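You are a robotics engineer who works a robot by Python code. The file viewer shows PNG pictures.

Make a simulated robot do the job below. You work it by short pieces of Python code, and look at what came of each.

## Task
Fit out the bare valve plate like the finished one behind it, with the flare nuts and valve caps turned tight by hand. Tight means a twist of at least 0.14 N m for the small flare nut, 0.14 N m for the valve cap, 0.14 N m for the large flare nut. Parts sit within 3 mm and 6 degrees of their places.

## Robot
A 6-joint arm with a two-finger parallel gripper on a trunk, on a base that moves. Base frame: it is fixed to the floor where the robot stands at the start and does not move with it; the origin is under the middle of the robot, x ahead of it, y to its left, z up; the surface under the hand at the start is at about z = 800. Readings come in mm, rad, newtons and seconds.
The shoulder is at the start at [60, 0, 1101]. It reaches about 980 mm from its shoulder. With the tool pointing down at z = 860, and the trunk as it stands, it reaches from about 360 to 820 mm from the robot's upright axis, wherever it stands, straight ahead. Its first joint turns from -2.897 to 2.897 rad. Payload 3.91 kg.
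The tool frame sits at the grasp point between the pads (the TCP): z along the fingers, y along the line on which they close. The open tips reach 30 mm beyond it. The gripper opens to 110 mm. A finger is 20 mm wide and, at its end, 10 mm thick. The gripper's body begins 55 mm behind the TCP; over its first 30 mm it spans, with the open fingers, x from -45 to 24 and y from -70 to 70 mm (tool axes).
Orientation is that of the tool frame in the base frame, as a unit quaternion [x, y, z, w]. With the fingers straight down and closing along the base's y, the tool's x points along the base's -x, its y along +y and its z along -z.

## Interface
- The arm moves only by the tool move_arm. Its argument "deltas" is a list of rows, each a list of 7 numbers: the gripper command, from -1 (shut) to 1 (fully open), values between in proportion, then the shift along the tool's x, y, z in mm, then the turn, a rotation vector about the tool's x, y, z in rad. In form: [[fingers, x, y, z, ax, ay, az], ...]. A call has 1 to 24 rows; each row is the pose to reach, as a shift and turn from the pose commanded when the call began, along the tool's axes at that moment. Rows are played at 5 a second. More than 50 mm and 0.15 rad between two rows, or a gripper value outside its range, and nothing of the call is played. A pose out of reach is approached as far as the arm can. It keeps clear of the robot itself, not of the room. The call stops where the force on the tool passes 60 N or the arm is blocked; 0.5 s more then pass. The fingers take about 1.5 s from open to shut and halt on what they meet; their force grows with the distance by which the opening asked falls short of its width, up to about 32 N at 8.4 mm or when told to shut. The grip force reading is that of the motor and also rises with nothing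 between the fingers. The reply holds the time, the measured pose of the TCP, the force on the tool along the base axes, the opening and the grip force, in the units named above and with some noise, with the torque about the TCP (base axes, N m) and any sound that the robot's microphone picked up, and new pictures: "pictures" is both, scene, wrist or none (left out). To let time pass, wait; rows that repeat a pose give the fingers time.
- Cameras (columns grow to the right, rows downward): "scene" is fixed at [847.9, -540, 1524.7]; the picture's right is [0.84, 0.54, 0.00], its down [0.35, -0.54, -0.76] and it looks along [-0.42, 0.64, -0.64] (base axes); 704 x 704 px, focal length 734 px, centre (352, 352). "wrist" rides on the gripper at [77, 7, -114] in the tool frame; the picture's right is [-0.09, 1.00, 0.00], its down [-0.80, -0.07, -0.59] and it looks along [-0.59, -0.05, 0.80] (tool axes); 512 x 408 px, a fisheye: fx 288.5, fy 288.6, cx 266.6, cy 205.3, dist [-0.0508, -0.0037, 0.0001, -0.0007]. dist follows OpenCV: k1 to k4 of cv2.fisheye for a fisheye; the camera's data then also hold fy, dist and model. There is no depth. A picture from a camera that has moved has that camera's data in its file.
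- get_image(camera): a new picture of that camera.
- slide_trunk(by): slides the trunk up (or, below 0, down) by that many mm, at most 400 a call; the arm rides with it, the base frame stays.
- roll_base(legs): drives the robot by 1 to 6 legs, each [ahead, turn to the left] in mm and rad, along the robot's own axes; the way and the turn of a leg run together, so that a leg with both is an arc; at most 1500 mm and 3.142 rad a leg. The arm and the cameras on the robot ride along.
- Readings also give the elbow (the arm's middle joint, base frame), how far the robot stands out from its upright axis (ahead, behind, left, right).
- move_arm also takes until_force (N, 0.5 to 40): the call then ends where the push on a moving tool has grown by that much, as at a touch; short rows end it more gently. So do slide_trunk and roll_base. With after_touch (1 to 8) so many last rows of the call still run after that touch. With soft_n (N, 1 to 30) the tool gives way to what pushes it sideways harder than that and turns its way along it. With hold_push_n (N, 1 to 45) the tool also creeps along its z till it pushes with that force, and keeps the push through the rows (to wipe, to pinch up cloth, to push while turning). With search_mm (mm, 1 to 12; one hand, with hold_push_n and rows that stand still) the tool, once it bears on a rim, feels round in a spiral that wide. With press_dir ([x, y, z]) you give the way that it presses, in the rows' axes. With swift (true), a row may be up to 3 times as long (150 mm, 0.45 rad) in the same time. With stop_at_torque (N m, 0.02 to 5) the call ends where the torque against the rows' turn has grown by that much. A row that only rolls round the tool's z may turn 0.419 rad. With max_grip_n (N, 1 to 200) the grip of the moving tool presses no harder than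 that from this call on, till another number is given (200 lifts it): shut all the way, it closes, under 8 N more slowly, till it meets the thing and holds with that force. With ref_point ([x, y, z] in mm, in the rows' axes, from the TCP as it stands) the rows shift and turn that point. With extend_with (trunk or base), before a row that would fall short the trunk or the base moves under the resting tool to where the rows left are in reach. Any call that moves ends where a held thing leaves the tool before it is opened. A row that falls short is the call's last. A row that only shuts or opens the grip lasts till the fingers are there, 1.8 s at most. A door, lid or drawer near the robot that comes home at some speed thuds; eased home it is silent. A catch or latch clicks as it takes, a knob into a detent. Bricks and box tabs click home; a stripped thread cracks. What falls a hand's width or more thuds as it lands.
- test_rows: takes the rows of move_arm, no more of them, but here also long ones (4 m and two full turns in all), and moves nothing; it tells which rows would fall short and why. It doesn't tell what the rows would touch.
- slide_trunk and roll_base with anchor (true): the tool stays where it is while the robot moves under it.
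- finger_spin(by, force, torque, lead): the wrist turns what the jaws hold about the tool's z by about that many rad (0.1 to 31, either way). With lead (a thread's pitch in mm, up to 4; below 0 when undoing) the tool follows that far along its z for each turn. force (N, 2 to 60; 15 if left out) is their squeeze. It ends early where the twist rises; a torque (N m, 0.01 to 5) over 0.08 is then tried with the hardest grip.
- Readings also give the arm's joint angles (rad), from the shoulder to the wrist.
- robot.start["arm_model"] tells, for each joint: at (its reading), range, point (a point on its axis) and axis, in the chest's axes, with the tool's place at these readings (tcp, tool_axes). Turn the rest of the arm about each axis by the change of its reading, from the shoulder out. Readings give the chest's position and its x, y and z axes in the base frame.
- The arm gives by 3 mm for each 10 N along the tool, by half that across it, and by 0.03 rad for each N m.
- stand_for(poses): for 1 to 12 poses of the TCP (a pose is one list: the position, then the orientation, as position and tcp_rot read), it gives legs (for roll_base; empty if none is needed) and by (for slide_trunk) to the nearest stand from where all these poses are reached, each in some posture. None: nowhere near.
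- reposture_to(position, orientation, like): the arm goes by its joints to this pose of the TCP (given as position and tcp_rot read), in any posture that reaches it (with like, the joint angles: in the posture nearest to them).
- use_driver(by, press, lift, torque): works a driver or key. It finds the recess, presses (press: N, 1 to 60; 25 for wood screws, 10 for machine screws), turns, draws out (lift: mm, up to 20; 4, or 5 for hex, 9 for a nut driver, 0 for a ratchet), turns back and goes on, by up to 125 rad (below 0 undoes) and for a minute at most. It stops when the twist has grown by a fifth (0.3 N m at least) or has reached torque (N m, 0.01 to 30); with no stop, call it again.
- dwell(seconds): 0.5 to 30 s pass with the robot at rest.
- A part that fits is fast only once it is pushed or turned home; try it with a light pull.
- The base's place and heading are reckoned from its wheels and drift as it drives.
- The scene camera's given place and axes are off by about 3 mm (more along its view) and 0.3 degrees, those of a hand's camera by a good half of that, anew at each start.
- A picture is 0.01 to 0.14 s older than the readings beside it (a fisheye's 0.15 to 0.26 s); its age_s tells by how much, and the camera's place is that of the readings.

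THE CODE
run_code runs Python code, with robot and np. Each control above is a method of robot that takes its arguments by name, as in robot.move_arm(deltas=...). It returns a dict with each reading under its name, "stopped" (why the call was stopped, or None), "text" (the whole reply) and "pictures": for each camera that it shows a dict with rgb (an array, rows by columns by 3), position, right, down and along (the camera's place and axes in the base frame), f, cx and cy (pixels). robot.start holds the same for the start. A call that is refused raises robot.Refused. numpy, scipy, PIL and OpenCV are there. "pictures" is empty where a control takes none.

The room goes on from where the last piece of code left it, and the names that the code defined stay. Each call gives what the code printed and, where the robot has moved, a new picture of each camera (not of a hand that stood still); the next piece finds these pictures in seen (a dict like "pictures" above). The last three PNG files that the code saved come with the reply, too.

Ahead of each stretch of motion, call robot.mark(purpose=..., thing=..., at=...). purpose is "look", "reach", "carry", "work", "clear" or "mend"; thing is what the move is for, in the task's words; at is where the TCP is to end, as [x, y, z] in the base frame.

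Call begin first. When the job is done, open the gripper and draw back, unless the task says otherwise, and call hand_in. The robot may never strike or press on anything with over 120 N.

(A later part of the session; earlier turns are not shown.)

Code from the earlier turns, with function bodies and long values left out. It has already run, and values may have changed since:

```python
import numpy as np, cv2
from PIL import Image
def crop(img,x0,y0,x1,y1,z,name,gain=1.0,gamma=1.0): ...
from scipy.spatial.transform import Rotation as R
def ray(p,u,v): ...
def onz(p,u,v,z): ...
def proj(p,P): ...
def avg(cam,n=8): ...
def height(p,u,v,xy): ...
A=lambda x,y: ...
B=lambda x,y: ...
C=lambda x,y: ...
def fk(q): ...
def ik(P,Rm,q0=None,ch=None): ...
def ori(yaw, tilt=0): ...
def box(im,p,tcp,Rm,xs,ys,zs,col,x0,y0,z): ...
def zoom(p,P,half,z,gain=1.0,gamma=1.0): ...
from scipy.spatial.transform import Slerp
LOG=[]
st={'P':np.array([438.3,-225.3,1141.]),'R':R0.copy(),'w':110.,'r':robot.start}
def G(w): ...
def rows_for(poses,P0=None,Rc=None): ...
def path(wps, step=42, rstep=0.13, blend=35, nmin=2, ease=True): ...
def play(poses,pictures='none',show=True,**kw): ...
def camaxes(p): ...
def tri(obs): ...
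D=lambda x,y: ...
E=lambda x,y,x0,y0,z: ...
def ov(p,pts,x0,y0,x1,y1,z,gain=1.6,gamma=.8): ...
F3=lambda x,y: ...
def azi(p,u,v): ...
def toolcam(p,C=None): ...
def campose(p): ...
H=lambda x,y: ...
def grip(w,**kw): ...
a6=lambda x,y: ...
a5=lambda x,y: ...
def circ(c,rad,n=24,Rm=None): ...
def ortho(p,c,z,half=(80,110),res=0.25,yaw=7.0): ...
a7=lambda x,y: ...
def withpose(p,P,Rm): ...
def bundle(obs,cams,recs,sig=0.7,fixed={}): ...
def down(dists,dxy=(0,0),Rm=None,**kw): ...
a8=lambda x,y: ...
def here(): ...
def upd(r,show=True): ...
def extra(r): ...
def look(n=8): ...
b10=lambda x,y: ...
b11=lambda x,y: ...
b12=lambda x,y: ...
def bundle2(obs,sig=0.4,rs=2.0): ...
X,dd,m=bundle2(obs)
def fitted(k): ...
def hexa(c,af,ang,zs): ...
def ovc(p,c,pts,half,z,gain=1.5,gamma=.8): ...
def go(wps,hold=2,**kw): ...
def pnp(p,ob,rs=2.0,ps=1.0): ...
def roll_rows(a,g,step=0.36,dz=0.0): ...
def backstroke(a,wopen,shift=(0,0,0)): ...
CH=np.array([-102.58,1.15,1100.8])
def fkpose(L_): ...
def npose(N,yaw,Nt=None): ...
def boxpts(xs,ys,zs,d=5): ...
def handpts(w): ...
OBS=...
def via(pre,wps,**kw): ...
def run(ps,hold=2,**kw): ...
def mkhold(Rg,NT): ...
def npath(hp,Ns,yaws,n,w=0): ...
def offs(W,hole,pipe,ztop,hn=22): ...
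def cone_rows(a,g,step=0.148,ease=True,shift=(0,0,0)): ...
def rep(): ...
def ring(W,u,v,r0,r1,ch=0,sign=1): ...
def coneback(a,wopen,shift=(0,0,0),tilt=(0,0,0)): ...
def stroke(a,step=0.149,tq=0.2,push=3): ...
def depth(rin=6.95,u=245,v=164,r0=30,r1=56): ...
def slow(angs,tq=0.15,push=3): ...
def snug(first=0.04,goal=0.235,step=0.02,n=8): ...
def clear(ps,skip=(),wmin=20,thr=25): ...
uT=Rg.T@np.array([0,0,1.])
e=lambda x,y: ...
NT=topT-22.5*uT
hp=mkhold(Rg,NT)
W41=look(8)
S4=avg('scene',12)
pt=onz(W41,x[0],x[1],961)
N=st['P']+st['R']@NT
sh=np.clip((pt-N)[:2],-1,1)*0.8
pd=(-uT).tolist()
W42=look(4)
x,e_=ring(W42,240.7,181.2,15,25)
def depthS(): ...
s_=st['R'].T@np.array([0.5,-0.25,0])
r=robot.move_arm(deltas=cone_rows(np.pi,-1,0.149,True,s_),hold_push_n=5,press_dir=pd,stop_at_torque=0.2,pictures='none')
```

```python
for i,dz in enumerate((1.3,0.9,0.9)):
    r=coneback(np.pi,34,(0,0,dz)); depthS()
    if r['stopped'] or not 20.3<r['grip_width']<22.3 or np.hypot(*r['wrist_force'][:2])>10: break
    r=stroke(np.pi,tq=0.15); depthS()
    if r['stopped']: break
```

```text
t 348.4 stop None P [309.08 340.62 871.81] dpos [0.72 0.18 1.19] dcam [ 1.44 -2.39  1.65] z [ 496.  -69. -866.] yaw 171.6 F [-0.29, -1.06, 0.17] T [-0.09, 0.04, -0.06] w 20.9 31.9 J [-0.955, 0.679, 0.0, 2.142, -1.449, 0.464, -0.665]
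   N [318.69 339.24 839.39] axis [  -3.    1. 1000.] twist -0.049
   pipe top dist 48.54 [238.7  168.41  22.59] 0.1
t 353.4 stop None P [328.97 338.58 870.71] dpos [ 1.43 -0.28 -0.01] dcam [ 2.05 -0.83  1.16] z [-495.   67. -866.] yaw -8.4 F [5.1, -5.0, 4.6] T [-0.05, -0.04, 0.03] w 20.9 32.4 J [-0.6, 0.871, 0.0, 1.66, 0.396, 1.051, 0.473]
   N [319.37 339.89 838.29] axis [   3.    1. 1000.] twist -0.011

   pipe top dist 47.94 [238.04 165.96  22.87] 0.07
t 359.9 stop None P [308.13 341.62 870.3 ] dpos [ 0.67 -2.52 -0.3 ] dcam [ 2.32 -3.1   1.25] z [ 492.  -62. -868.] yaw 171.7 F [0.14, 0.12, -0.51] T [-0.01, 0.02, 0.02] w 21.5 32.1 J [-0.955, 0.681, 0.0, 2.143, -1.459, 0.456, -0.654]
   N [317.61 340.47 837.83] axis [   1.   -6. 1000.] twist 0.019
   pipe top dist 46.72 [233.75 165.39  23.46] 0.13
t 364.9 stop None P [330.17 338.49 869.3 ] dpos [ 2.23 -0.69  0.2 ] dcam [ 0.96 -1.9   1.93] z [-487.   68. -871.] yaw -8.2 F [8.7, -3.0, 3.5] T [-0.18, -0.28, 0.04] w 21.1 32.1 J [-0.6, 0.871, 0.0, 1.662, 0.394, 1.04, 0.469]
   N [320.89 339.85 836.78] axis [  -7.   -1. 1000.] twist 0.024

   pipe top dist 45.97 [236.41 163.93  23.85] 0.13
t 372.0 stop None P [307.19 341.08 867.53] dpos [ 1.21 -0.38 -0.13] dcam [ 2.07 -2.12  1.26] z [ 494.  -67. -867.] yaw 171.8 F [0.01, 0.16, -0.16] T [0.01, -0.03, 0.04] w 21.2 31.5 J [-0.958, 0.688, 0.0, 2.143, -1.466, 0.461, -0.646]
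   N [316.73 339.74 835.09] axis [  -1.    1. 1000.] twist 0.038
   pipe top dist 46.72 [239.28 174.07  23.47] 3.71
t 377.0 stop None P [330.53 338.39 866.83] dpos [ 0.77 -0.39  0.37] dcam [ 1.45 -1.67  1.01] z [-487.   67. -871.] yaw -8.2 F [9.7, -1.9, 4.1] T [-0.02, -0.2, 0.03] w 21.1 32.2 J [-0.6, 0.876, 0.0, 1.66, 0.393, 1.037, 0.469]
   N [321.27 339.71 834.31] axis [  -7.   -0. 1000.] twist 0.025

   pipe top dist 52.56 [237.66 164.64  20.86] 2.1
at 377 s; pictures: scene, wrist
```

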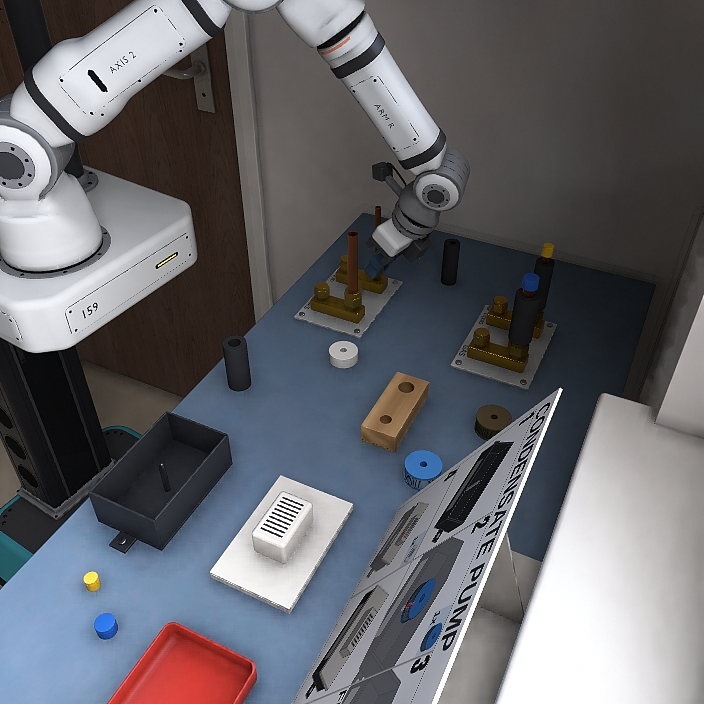

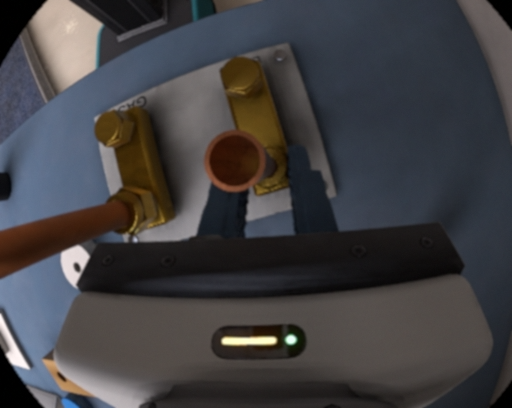

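```python
def depthS():
    W=look(3); best=None
    for u,v in ((240,174),(236,162),(240,166),(243,180)):
        x,e_=ring(W,u,v,15,29)
        if best is None or e_<best[1]: best=(x,e_)
    x,e_=best; print('   pipe top dist %.2f'%(3.8*288.5/x[2]),x,round(e_,2)); return W
r=coneback(np.pi,34,(2.2,-0.3,4.5)); depthS()
if not r['stopped'] and 20.3<r['grip_width']<22.3:
    r=stroke(np.pi,tq=0.15); depthS()
```

```text
t 384.1 stop None P [309.24 340.8  870.31] dpos [ 1.96 -1.2  -0.41] dcam [ 2.12 -2.97  1.49] z [ 492.  -67. -868.] yaw 171.7 F [-0.2, 0.4, 0.15] T [0.0, 0.0, 0.01] w 21.2 32.6 J [-0.953, 0.682, 0.0, 2.14, -1.447, 0.459, -0.67]
   N [318.69 339.45 837.85] axis [   2.    0. 1000.] twist 0.006
   pipe top dist 46.67 [238.4  174.67  23.49] 0.1
t 389.1 stop None P [329.48 338.59 870.02] dpos [-0.28 -1.49 -0.52] dcam [-0.12 -1.82  0.37] z [-489.   73. -869.] yaw -8.6 F [2.5, 1.5, 3.4] T [-0.01, -0.01, -0.09] w 21.1 31.7 J [-0.599, 0.869, 0.0, 1.665, 0.4, 1.04, 0.469]
   N [320.11 340.09 837.54] axis [  -4.   -4. 1000.] twist -0.072

   pipe top dist 45.98 [238.28 170.79  23.84] 0.09
at 389 s; pictures: scene, wrist
```

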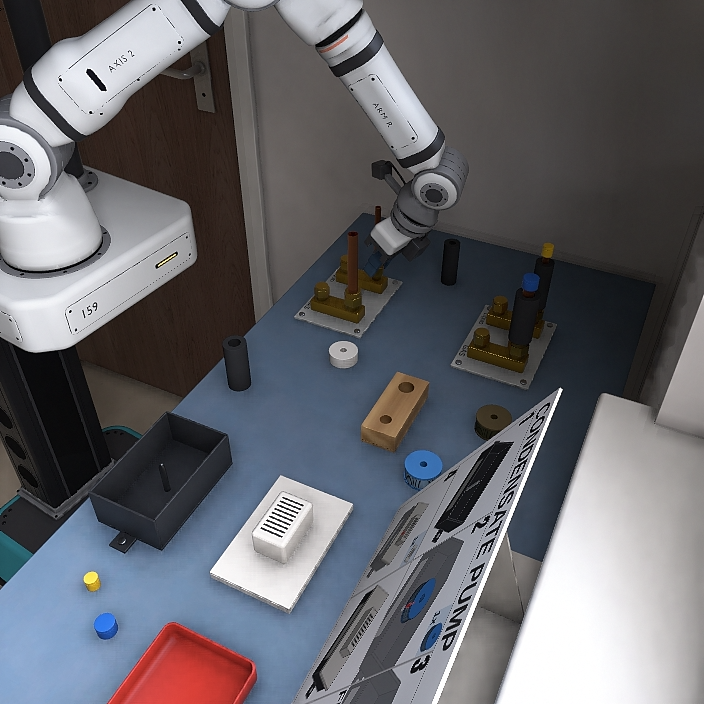

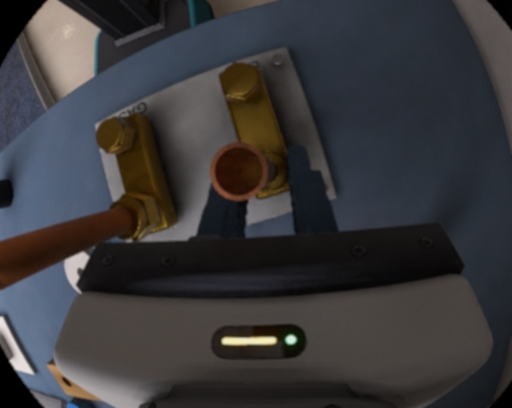

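```python
r=coneback(np.pi,34,(0.3,0,1.6)); depthS()
if not r['stopped'] and 20.3<r['grip_width']<22.3:
    a=np.cumsum([.075]+[.149]*16+[.13,.11,.1,.09,.09,.09,.073]); print(len(a),a[-1])
    r,tz=slow(a*np.pi/a[-1],tq=0.14); depthS()
    if not r['stopped'] and tz<0.1:
        r=coneback(np.pi,34,(0.2,0,1.4)); depthS()
        S5=avg('scene',16)
        Image.fromarray(np.hstack([ov(S5,[],358,250,398,300,16,1.8,0.8)])).save('a.png')
```

```text
t 395.4 stop None P [310.35 341.04 870.4 ] dpos [ 0.75 -0.24 -0.4 ] dcam [ 1.68 -3.01  0.78] z [ 492.  -73. -867.] yaw 171.4 F [0.29, 0.45, 0.2] T [0.01, 0.0, 0.02] w 21.1 31.4 J [-0.953, 0.684, 0.0, 2.135, -1.435, 0.464, -0.679]
   N [319.84 339.54 837.95] axis [   0.    4. 1000.] twist 0.015
   pipe top dist 46.68 [240.28 177.11  23.48] 0.07
24 3.1419999999999995
t 400.6 stop None P [329.07 338.34 869.02] dpos [ 0.63 -0.74  0.98] dcam [ 0.24 -1.53  1.89] z [-496.   75. -865.] yaw -8.6 F [-2.9, 2.6, 3.4] T [0.01, -0.02, 0.0] w 21.0 31.9 J [-0.597, 0.873, 0.0, 1.663, 0.405, 1.045, 0.464]
   N [319.46 339.93 836.61] axis [   4.   -6. 1000.] twist 0.020

   pipe top dist 45.90 [239.   170.51  23.88] 0.09
t 407.7 stop None P [311.26 340.55 870.33] dpos [-0.06 -1.15 -0.83] dcam [ 1.02 -2.42  0.64] z [ 496.  -68. -865.] yaw 171.5 F [0.12, 0.5, -0.14] T [0.03, 0.01, -0.02] w 21.2 32.0 J [-0.951, 0.684, 0.0, 2.138, -1.456, 0.463, -0.66]
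   N [320.89 339.19 837.91] axis [  -4.   -0. 1000.] twist -0.025
   pipe top dist 46.17 [237.46 178.94  23.75] 0.1
at 408 s; pictures: scene, wrist, a.png
```

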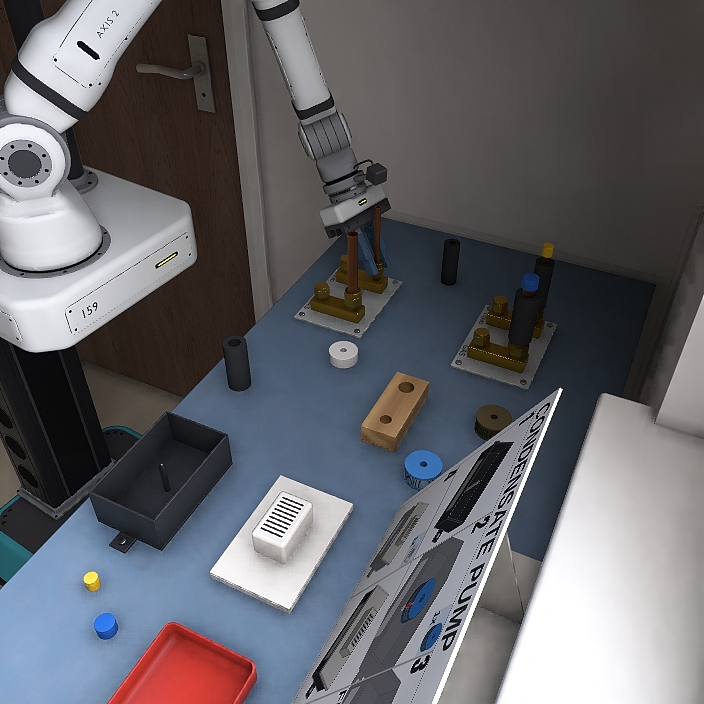

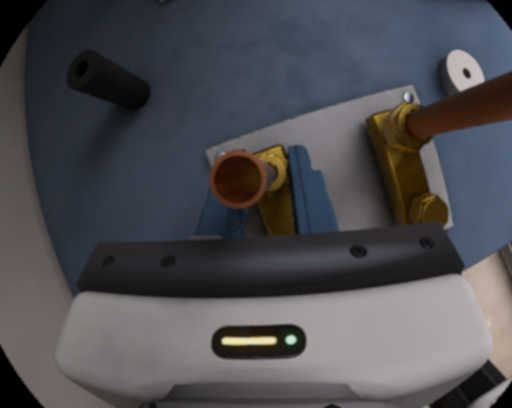

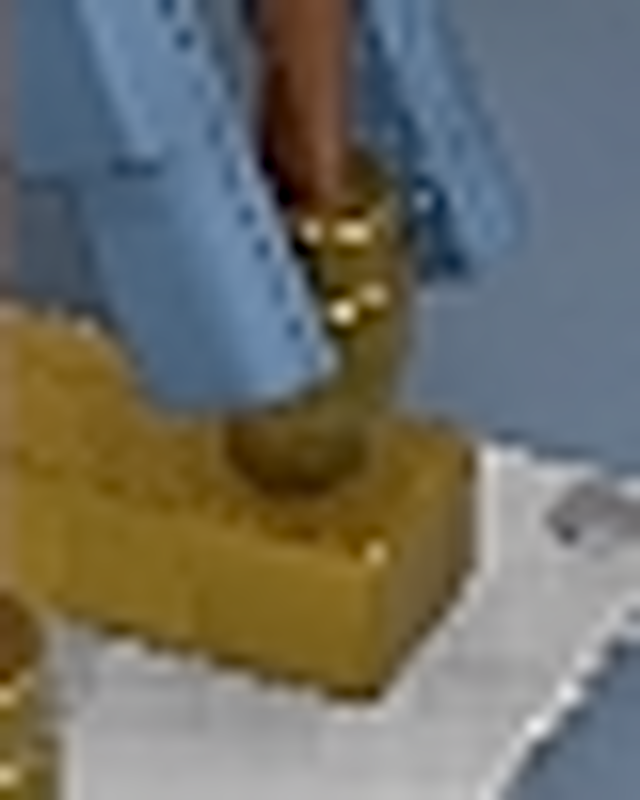

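```python
prof=np.cumsum([.075]+[.149]*16+[.13,.11,.1,.09,.09,.09,.073]); prof=prof*np.pi/prof[-1]
r,tz=slow(prof,tq=0.14); depthS()
if not r['stopped'] and tz<0.1:
    r=coneback(np.pi,34,(-0.5,0.2,0.8)); depthS()
    if not r['stopped'] and 20.3<r['grip_width']<22.3:
        r,tz=slow(prof,tq=0.14); depthS()
```

```text
t 412.9 stop None P [328.57 339.15 868.93] dpos [ 0.93 -1.45  0.07] dcam [ 0.51 -2.16  1.49] z [-495.   74. -866.] yaw -8.6 F [-3.0, 2.3, 2.1] T [0.23, 0.04, 0.0] w 21.1 31.9 J [-0.599, 0.873, 0.0, 1.663, 0.405, 1.044, 0.466]
   N [318.98 340.71 836.51] axis [   3.   -5. 1000.] twist 0.017

   pipe top dist 45.52 [238.97 173.93  24.09] 0.09
t 419.4 stop None P [309.42 341.24 868.2 ] dpos [ 0.18 -1.94  0.7 ] dcam [ 2.32 -2.61  0.87] z [ 492.  -73. -867.] yaw 171.2 F [-0.43, -1.77, 0.23] T [-0.06, 0.02, -0.08] w 21.1 31.3 J [-0.955, 0.689, 0.0, 2.135, -1.442, 0.464, -0.665]
   N [318.9  339.76 835.74] axis [   0.    2. 1000.] twist -0.063
   pipe top dist 44.81 [241.23 171.92  24.46] 0.07
t 420.5 stop stopped in row 3: the torque grew by the amount asked; the commanded pose is now the measured one P [309.57 341.64 868.14] dpos [ 0.73 -0.54  0.16] dcam [ 0.92 -2.15  0.53] z [ 484. -121. -867.] yaw 165.7 F [-1.8, -1.7, 0.4] T [0.07, -0.02, 0.05] w 21.1 31.5 J [-0.965, 0.7, 0.0, 2.105, -1.318, 0.503, -0.693]
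   N [318.89 339.19 835.7 ] axis [  -0.    4. 1000.] twist 0.070
stopped in row 3: the torque grew by the amount asked; the commanded pose is now the measured one
   pipe top dist 44.77 [238.92 170.82  24.49] 0.1
at 420 s; pictures: scene, wrist
```

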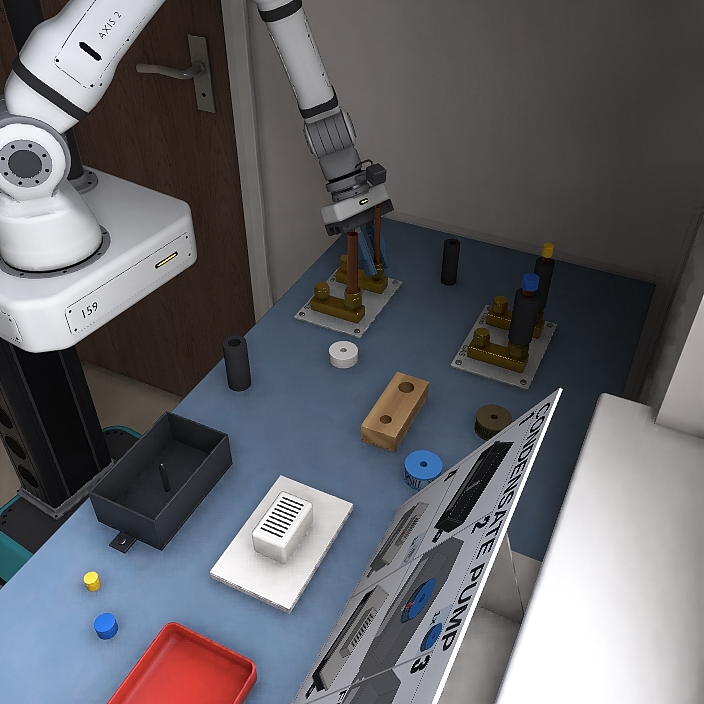

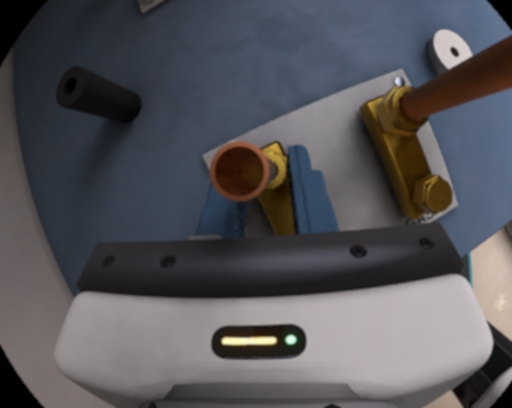

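```python
r,tz=slow(np.cumsum([.03,.05,.06,.08,.1,.12]+[.145]*13+[.13,.11,.1,.09,.08]),tq=0.12); depthS()
```

```text
t 421.3 stop stopped in row 2: the torque grew by the amount asked; the commanded pose is now the measured one P [310.34 342.1  868.  ] dpos [ 0.06 -1.    0.3 ] dcam [ 0.28 -2.7   0.67] z [ 484. -124. -866.] yaw 165.5 F [-0.3, -0.7, 0.6] T [-0.02, 0.0, -0.04] w 21.1 32.3 J [-0.965, 0.702, 0.0, 2.101, -1.312, 0.506, -0.695]
   N [319.69 339.6  835.57] axis [  -1.    5. 1000.] twist -0.033
stopped in row 2: the torque grew by the amount asked; the commanded pose is now the measured one
   pipe top dist 44.72 [238.26 172.31  24.51] 0.09
at 421 s; pictures: scene, wrist
```

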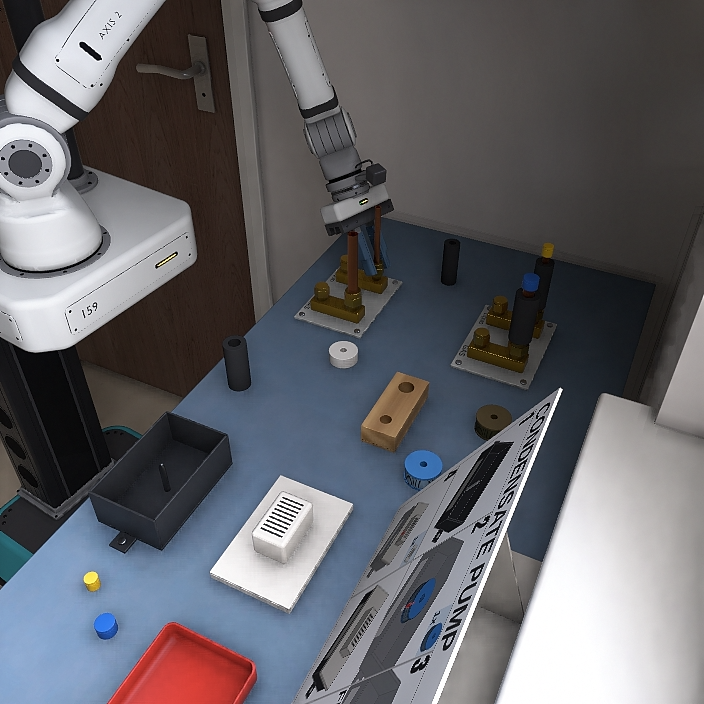

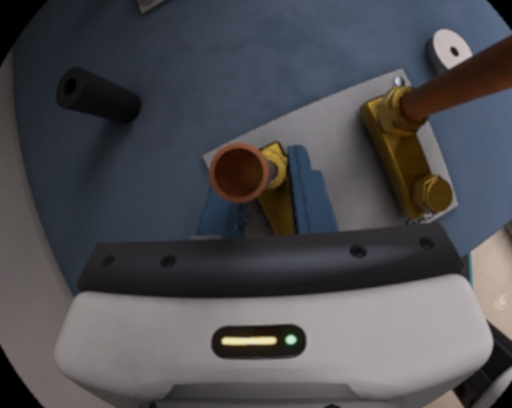

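```python
snug(first=0.025,goal=0.235,step=0.02,n=8); extra(st['r'])
```

```text
t 421.9 stop None P [309.64 342.31 868.06] dpos [ 0.86 -1.21  0.24] dcam [ 0.98 -2.86  0.6 ] z [ 484. -126. -866.] yaw 165.4 F [-0.9, -1.6, -0.1] T [-0.01, -0.04, 0.54] w 21.1 31.8 J [-0.967, 0.702, 0.0, 2.101, -1.309, 0.508, -0.696]
   N [318.99 339.75 835.64] axis [  -2.    6. 1000.] twist 0.557
at 422 s; pictures: scene, wrist
```

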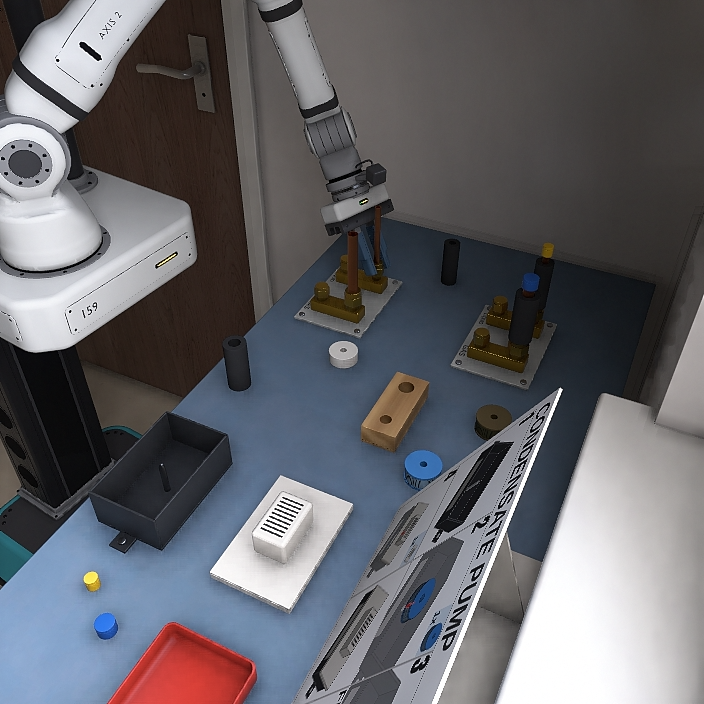

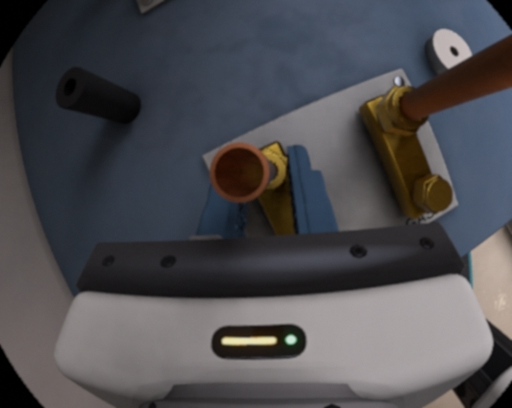

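```python
keys=set().union(*[set(L_) for L_ in LOG]); print(keys)
print([ (L_['time_s'],l) for L_ in LOG for l in L_['text'].split('\n') if any(w in l.lower() for w in ('sound','crack','click','thud','hear'))])
def nudge(a):
    r=robot.move_arm(deltas=[[-1]+(NT-R.from_rotvec(-uT*a).apply(NT)).tolist()+(-uT*a).tolist()],pictures='none'); upd(r); extra(r); return rep()
nudge(-0.033)
```

```text
{'stopped in row 2', 'grip_force', 'joint angles', 'chest position', 'stopped', 'Rc', 'stopped in row 10', 'stopped in row 8', 'robot x, y, heading', 'elbow', 'the tool went since the first touch', 'stopped in row 13', 'stands out', 'tcp_rot', 'position', 'grip_width', 'time_s', 'strokes', 'ft_torque', 'wrist_force', 'chest axes', 'fingers rolled', 'stopped in row 4', 'text', 'mean force', 'stopped in row 7', 'stopped in row 3', 'trunk travel left (down, up)', "joints allow a turn about the tool's z of", 'Pc'}
[]
t 422.6 stop None P [310.32 342.39 868.64] dpos [ 0.08 -1.29 -0.34] dcam [ 0.28 -2.96  0.02] z [ 486. -121. -866.] yaw 165.8 F [-0.1, -0.2, 1.6] T [0.0, 0.03, -0.13] w 21.1 32.0 J [-0.965, 0.7, 0.0, 2.103, -1.319, 0.504, -0.693]

   N [319.72 339.97 836.22] axis [  -2.    3. 1000.] twist -0.128
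at 423 s; pictures: scene, wrist
```

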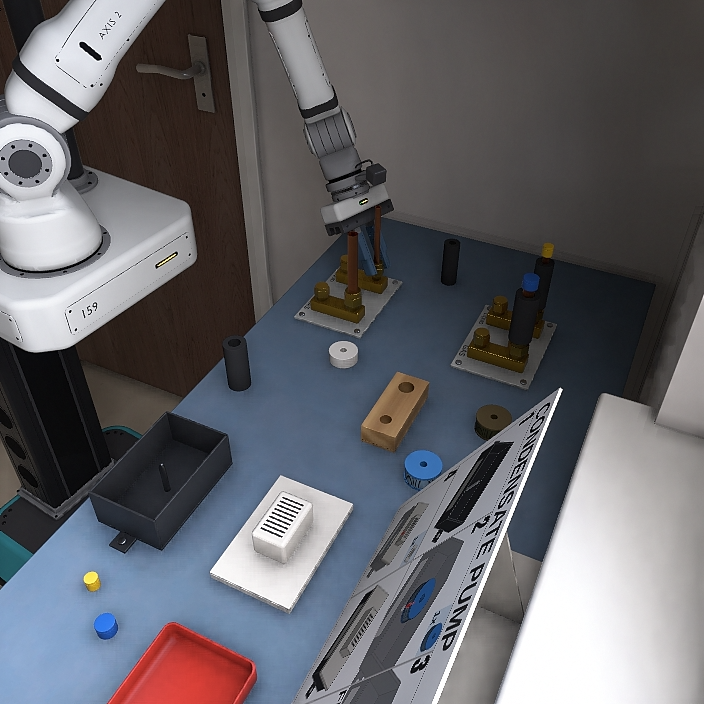

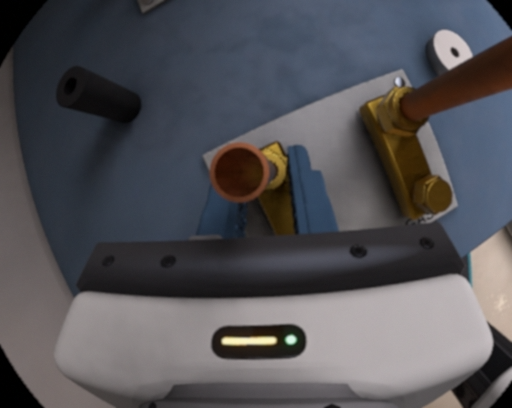

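```python
Wa=look(6)
nudge(-0.008)
r=upd(robot.dwell(seconds=0.5)); rep()
Wb=look(6)
def rot_between(Wa,Wb):
    a=cv2.cvtColor(Wa['rgb'].astype(np.uint8),cv2.COLOR_RGB2GRAY); b=cv2.cvtColor(Wb['rgb'].astype(np.uint8),cv2.COLOR_RGB2GRAY)
    b=np.clip(b*(a.mean()/b.mean()),0,255).astype(np.uint8)
    p=np.float32([[398,81],[204,156],[456,50],[430,193],[455,204],[147,8],[404,70]]).reshape(-1,1,2)
    q,s,_=cv2.calcOpticalFlowPyrLK(a,b,p,None,winSize=(17,17),maxLevel=2)
    A_=np.array([onz(Wa,*x,805)[:2] for x in p[:,0]]); B_=np.array([onz(Wa,*x,805)[:2] for x in q[:,0]]); A_-=A_.mean(0); B_-=B_.mean(0)
    return np.degrees(np.arctan2(np.sum(A_[:,0]*B_[:,1]-A_[:,1]*B_[:,0]),np.sum(A_*B_)))
print('hand turned (deg, + is clockwise)',rot_between(Wa,Wb), 'since the first stop', rot_between(Wa,seen['wrist']))
```

```text
t 422.8 stop None P [309.78 341.82 868.23] dpos [ 0.62 -0.82  0.07] dcam [ 0.8  -2.41  0.43] z [ 485. -121. -866.] yaw 165.8 F [-0.4, 0.2, 1.4] T [-0.04, -0.01, -0.18] w 21.1 32.2 J [-0.965, 0.7, 0.0, 2.105, -1.321, 0.503, -0.691]

   N [319.15 339.4  835.8 ] axis [  -1.    4. 1000.] twist -0.181
t 423.3 stop None P [309.35 341.6  867.85] dpos [ 1.05 -0.6   0.45] dcam [ 1.21 -2.29  0.81] z [ 485. -119. -867.] yaw 166.1 F [-0.04, 0.27, 1.13] T [-0.01, -0.01, -0.19] w 21.1 32.7 J [-0.965, 0.7, 0.0, 2.107, -1.326, 0.501, -0.691]
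   N [318.69 339.19 835.41] axis [  -0.    5. 1000.] twist -0.192
hand turned (deg, + is clockwise) -0.3745352379852586 since the first stop 0.002222071565593601
at 423 s; pictures: scene, wrist
```

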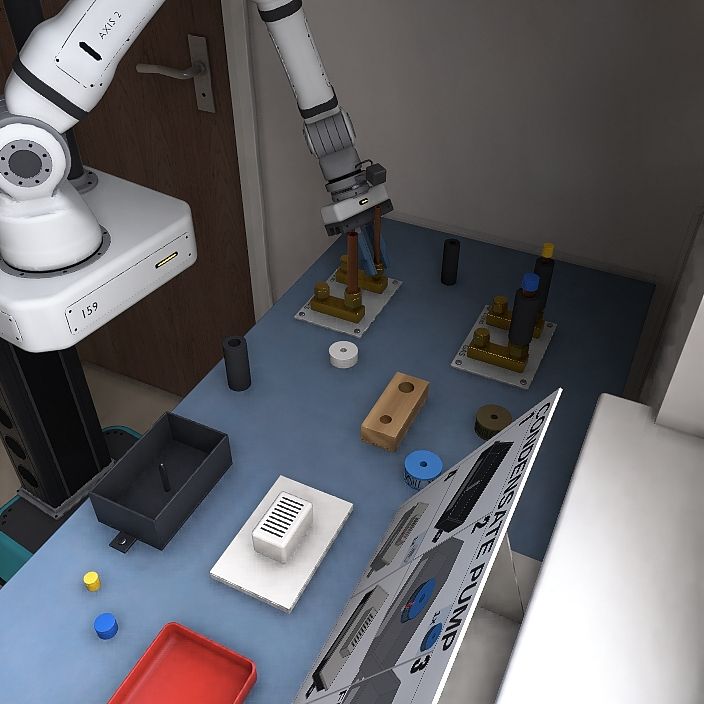

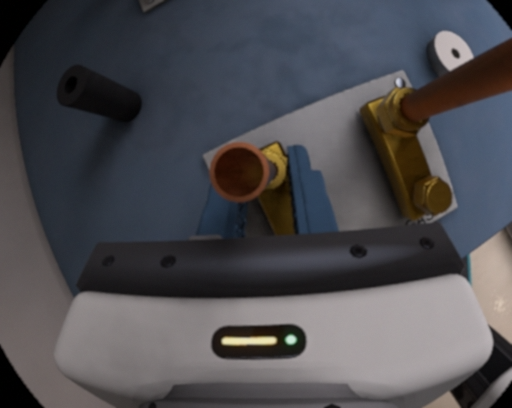

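```python
tz=nudge(0.032)
r=upd(robot.dwell(seconds=0.5)); tz=rep()
if tz<0.26: nudge(0.005)
Wc=look(6); print(rot_between(Wa,Wc))
```

```text
t 423.8 stop None P [309.66 342.81 868.  ] dpos [ 0.84 -1.71  0.3 ] dcam [ 0.96 -3.4   0.65] z [ 484. -123. -866.] yaw 165.6 F [0.0, -2.0, 0.3] T [-0.04, 0.0, 0.48] w 21.1 32.1 J [-0.967, 0.702, 0.0, 2.101, -1.312, 0.506, -0.696]

   N [319.01 340.32 835.57] axis [  -1.    5. 1000.] twist 0.499
t 424.3 stop None P [309.58 342.75 867.97] dpos [ 0.92 -1.65  0.33] dcam [ 1.03 -3.25  0.69] z [ 484. -123. -866.] yaw 165.6 F [-0.24, -1.75, 0.09] T [-0.04, 0.03, 0.53] w 21.1 32.1 J [-0.967, 0.702, 0.0, 2.101, -1.311, 0.506, -0.696]
   N [318.93 340.25 835.53] axis [  -1.    5. 1000.] twist 0.547
0.08499319723838542
at 424 s; pictures: scene, wrist
```

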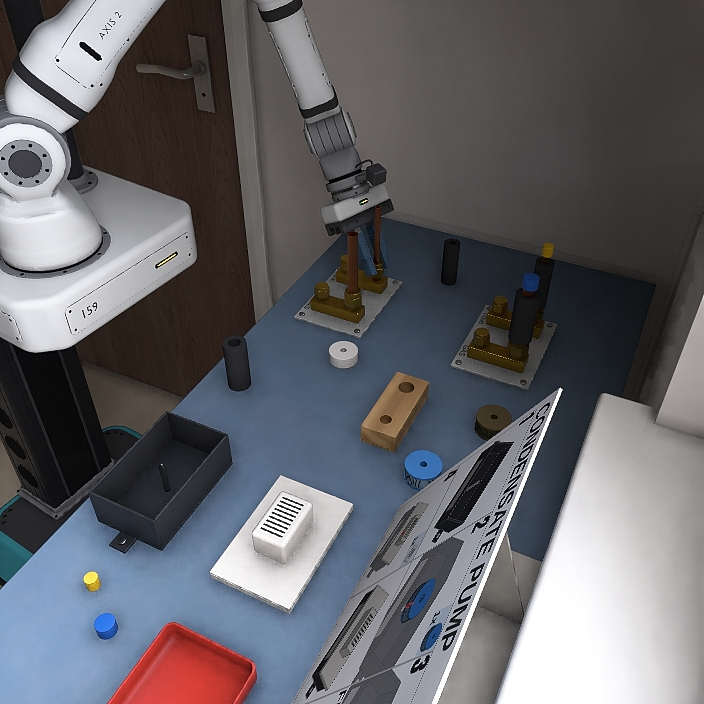

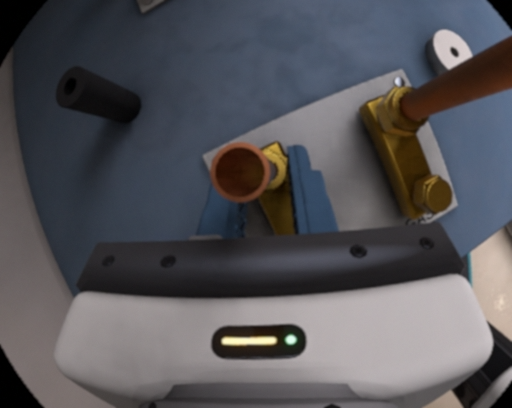

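```python
robot.mark(purpose='clear',thing='small flare nut',at=(st['P']-st['R'][:,2]*70).tolist())
r=grip(36)
OBS['nutS']=(319.4,339.6,12.7,858)
P=st['P'].copy(); zt=st['R'][:,2].copy()
ps=via([(P-zt*d,st['R'],36) for d in (12,36)],[(P-zt*80,ori(162,29),38),([300,395,1005],ori(135,16),42),([400,432,985],ori(100,2),46),([410.5,433.2,950],ori(95),46),([410.5,433.2,922],ori(95),46)],blend=22,rstep=0.14)
clear(ps,thr=30); print(len(ps)); t=robot.test_rows(deltas=rows_for(ps))['text']; print(t)
q=np.array(st['r']['joint angles'])
for p_ in ps: q,e_=ik(p_[0],p_[1],q,CH); print(q,round(e_,2))
```

```text
t 425.1 stop None P [310.2  342.4  868.39] dpos [ 0.4  -0.9  -0.29] dcam [ 1.55 -1.22  1.63] z [ 482. -132. -866.] yaw 164.6 F [-0.19, -0.91, -0.02] T [-0.03, 0.0, 0.01] w 36.0 0.0 J [-0.967, 0.703, 0.0, 2.096, -1.292, 0.513, -0.7]
{('sleeveS', 'finger'): (18.4, 14), ('capL', 'finger'): (24.2, 0), ('pipeS', 'finger'): (12.9, 0), ('nutS', 'finger'): (5.0, 0), ('pipeS', 'body'): (17.5, 0), ('pipeS', 'wrist'): (29.7, 0)}
15
every row is in reach
[-0.98  0.68  0.    2.11 -1.25  0.52 -0.73] 0.0
[-1.01  0.62  0.    2.12 -1.18  0.54 -0.79] 0.0
[-1.03  0.58  0.    2.13 -1.07  0.57 -0.86] 0.0
[-1.04  0.53  0.    2.09 -0.88  0.63 -0.98] 0.0
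[-1.02  0.52  0.    2.01 -0.69  0.7  -1.08] 0.0
[-1.    0.52  0.    1.93 -0.54  0.77 -1.13] 0.0
[-0.97  0.52  0.    1.84 -0.41  0.85 -1.16] 0.0
[-0.94  0.55  0.    1.77 -0.32  0.91 -1.15] 0.0
[-0.9   0.59  0.    1.69 -0.25  0.92 -1.11] 0.0
[-0.86  0.63  0.    1.62 -0.19  0.94 -1.07] 0.0
[-0.83  0.67  0.    1.55 -0.13  0.96 -1.02] 0.0
[-0.8   0.72  0.    1.48 -0.06  0.97 -0.97] 0.0
[-0.77  0.77  0.    1.45 -0.02  0.94 -0.92] 0.0
[-0.76  0.82  0.    1.45  0.    0.88 -0.9 ] 0.0
[-0.76  0.84  0.    1.45  0.    0.86 -0.9 ] 0.0
at 425 s; pictures: scene, wrist
```

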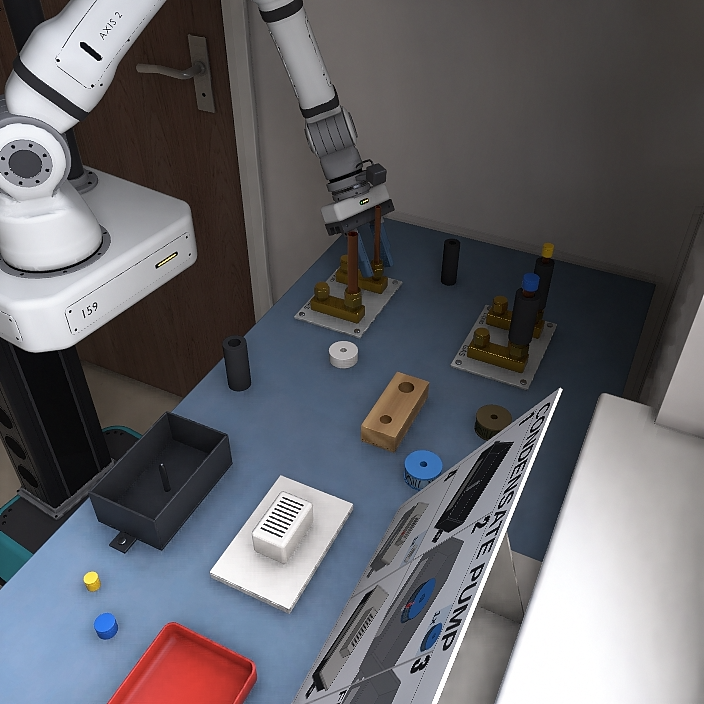

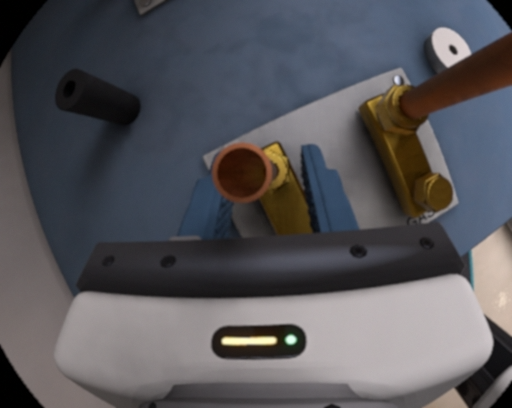

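```python
def dense(ps,k=4):
    out=[]; prev=(st['P'],st['R'],st['w'])
    for p_ in ps:
        sl=Slerp([0,1],R.from_matrix(np.array([prev[1],p_[1]])))
        out+=[(prev[0]*(1-t)+np.array(p_[0])*t,sl(t).as_matrix(),p_[2]) for t in np.arange(1,k+1)/k]; prev=p_
    return out
clear(dense(ps)[8:],thr=30)
robot.mark(purpose='reach',thing='small sleeve',at=[410.5,433.2,866])
r=run(ps)
W43=look(8)
Image.fromarray(ov(W43,np.vstack([circ([410.5,433.2,874],13,12),circ([410.5,433.2,874],5.3,8),circ([410.5,433.2,798],13,12)]),215,80,325,200,8,2.2,0.7)).save('a.png')
```

```text
{('sleeveS', 'finger'): (18.4, 51), ('capL', 'finger'): (27.6, 0), ('pipeS', 'finger'): (14.8, 0), ('nutS', 'finger'): (22.8, 0)}
t 428.9 stop None P [409.51 433.98 923.28] dpos [-0.31 -1.78 -0.18] dcam [-0.53 -2.74 -0.16] z [    0.    -2. -1000.] yaw 95.0 F [-0.15, -0.18, 0.03] T [0.03, 0.03, 0.01] w 45.4 0.1 J [-0.764, 0.834, 0.0, 1.45, -0.002, 0.859, -0.892]
at 429 s; pictures: scene, wrist, a.png
```

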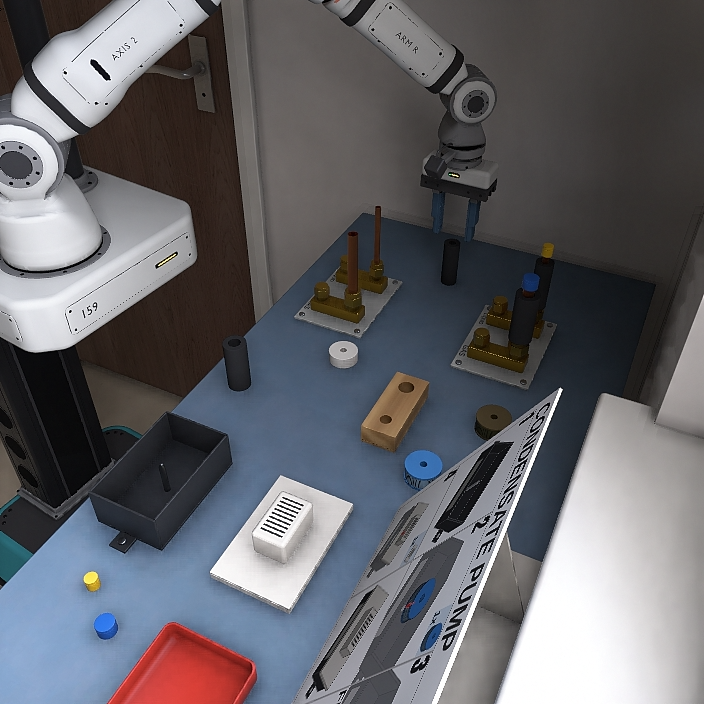

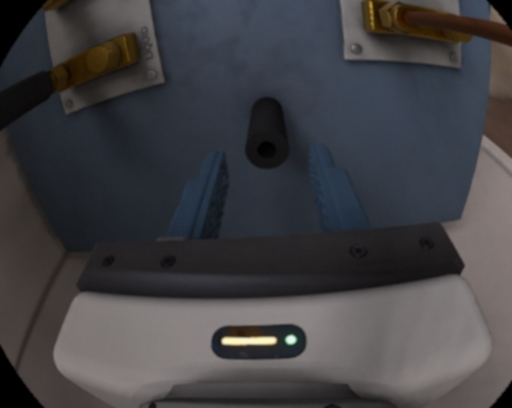

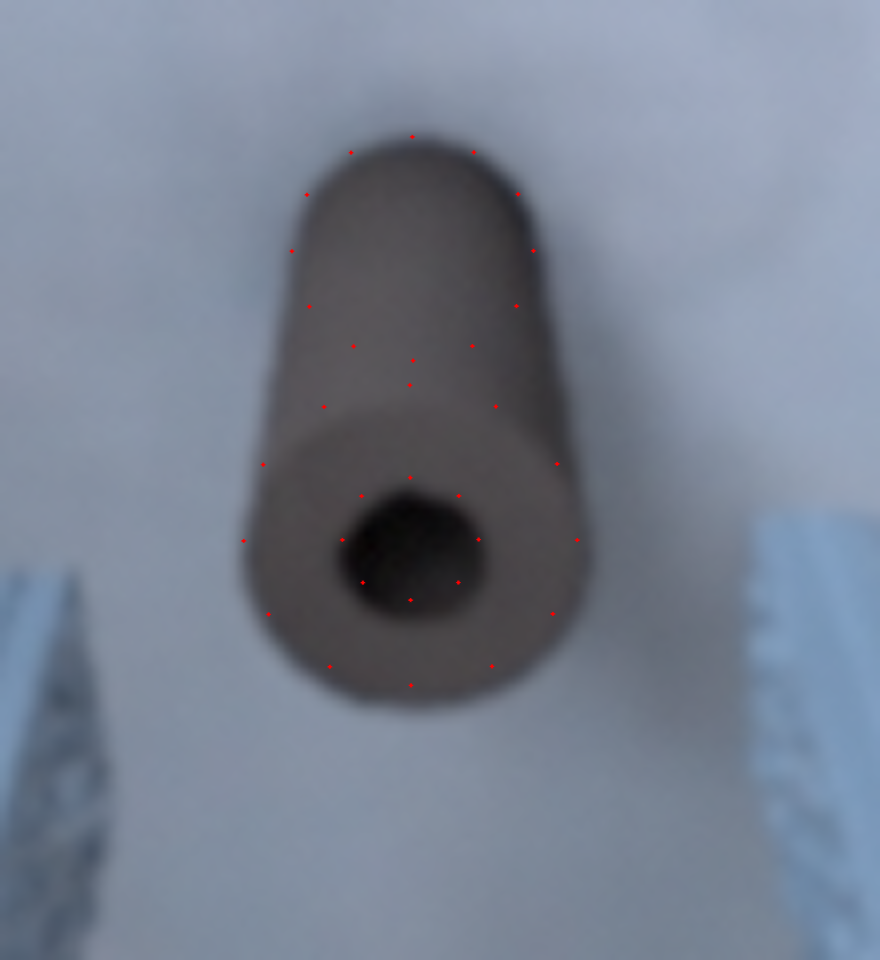

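```python
c=onz(W43,*E(415,560,215,80,8),877.5); print(c)
r=run(path([([c[0],c[1],895],ori(95),44),([c[0],c[1],868],ori(95),38)],step=22,blend=8),hold=1)
W44=look(4); print(st['R'].T@(onz(W44,267.5,200,877.5)-st['P']))
Image.fromarray(ov(W44,np.vstack([circ([c[0],c[1],877.5],13,12),circ([c[0],c[1],798],13,12)]),205,100,335,240,7,2.2,0.7)).save('a.png')
```

```text
[410.1  433.37 877.5 ]
t 430.6 stop None P [410.89 433.71 867.12] dpos [ 0.51 -0.21  0.68] dcam [ 1.11 -3.38  1.8 ] z [   -2.     1. -1000.] yaw 95.0 F [0.4, 0.4, -0.5] T [0.01, 0.01, -0.02] w 42.5 0.0 J [-0.761, 0.925, 0.0, 1.447, 0.003, 0.77, -0.899]
[  2.52   0.16 -10.39]
at 431 s; pictures: scene, wrist, a.png
```

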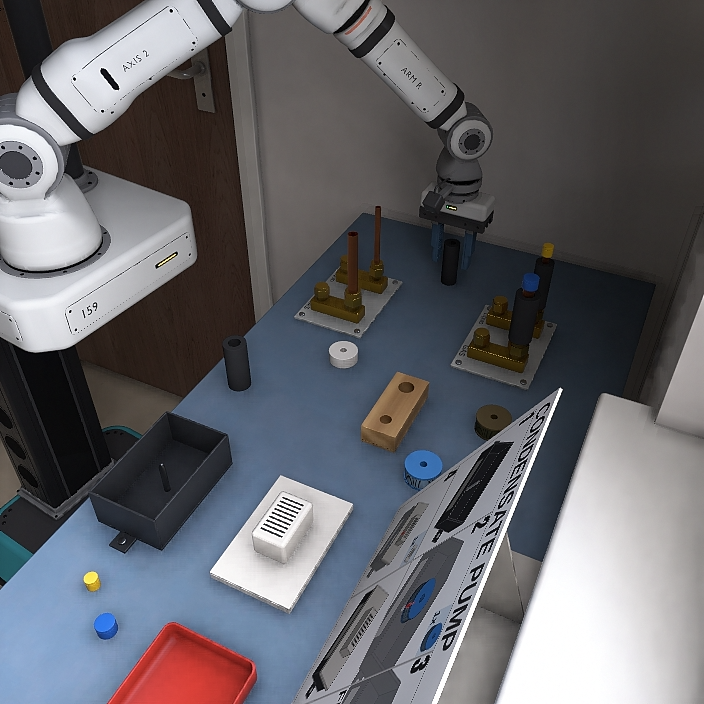

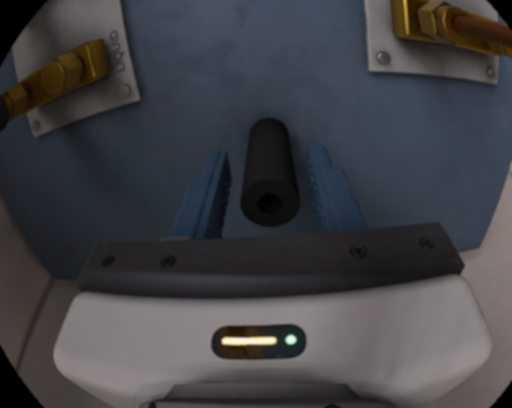

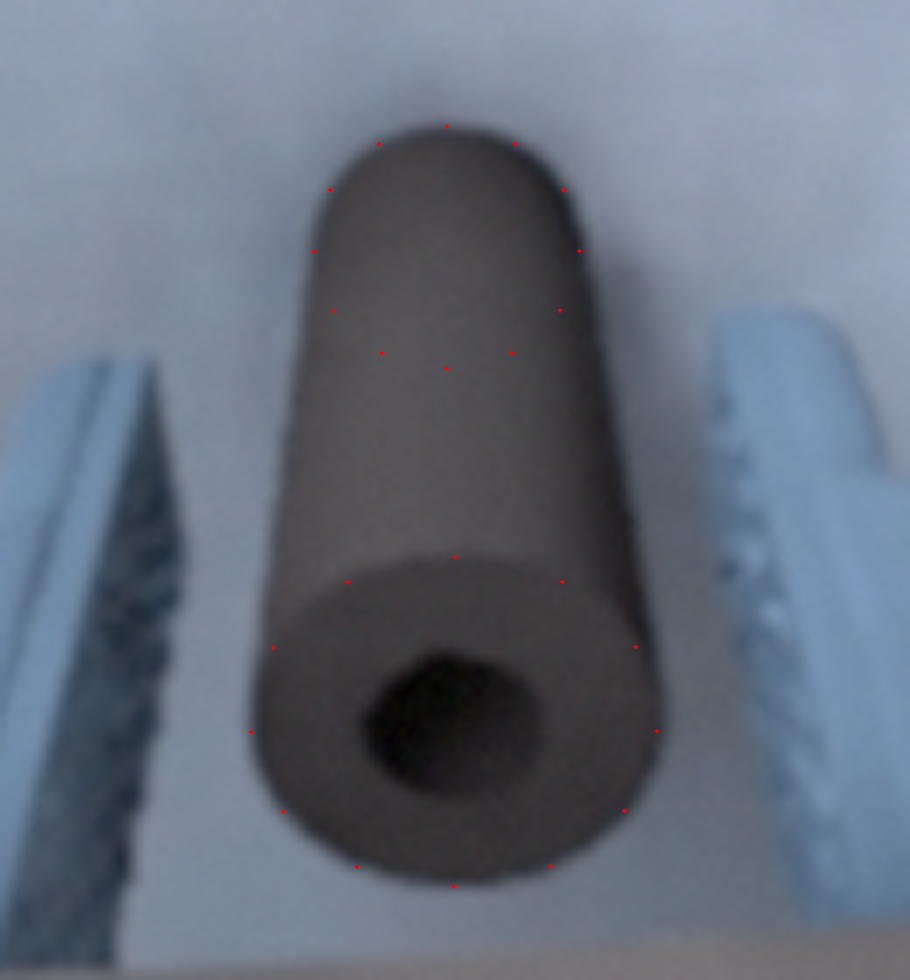

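```python
r=grip(0,max_grip_n=20)
if 24<r['grip_width']<28:
    Pg=st['P'].copy(); Rg=st['R'].copy(); BT=Rg.T@(np.array([c[0],c[1],797.5])-Pg); BT[1]=0; print(BT)
    robot.mark(purpose='carry',thing='small sleeve',at=[319.3,339.7,926])
    ps=path([(Pg+[0,0,60],ori(92),0),([385,408,1035],ori(62),0),([330,350,1062],ori(38),0),([319.3,339.7,1046],ori(33),0)],blend=22)
    print([np.round(p_[0]).tolist() for p_ in ps])
    r=run(ps)
    W45=look(8); S6=avg('scene',16)
    Bc=st['P']+st['R']@BT; print(Bc)
    Image.fromarray(ov(W45,np.vstack([circ(Bc,13.2,12),circ([319.3,339.7,961],4.76,8),[X[k] for k in ('s1','c1','s4','c4','lcap','c2','s3','c3')]]),150,0,350,200,5,1.5,0.8)).save('a.png')
    Image.fromarray(ov(S6,[],358,170,398,225,17,1.8,0.8)).save('b.png')
```

```text
t 431.6 stop None P [410.69 433.92 867.12] dpos [-0.09 -0.82 -1.52] dcam [ 1.29 -3.65  1.26] z [   -3.     2. -1000.] yaw 95.0 F [0.33, -0.02, 0.11] T [0.02, 0.0, -0.03] w 25.9 17.6 J [-0.761, 0.925, 0.0, 1.447, 0.005, 0.77, -0.901]
[ 0.67  0.   69.62]
[[411.0, 434.0, 889.0], [410.0, 433.0, 927.0], [404.0, 427.0, 955.0], [398.0, 421.0, 981.0], [392.0, 415.0, 1007.0], [384.0, 407.0, 1031.0], [370.0, 392.0, 1042.0], [353.0, 375.0, 1051.0], [337.0, 357.0, 1058.0], [325.0, 345.0, 1054.0], [319.0, 340.0, 1046.0]]
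t 434.3 stop None P [ 319.37  336.85 1047.  ] dpos [ 0.23 -0.85 -0.4 ] dcam [-0.59 -1.47  0.14] z [    2.     4. -1000.] yaw 33.1 F [-0.39, 0.19, -0.41] T [0.0, -0.01, 0.01] w 25.9 17.8 J [-0.747, 0.38, 0.0, 1.881, 0.002, 0.876, 0.168]
[318.98 336.79 977.38]
at 434 s; pictures: scene, wrist, a.png, b.png
```

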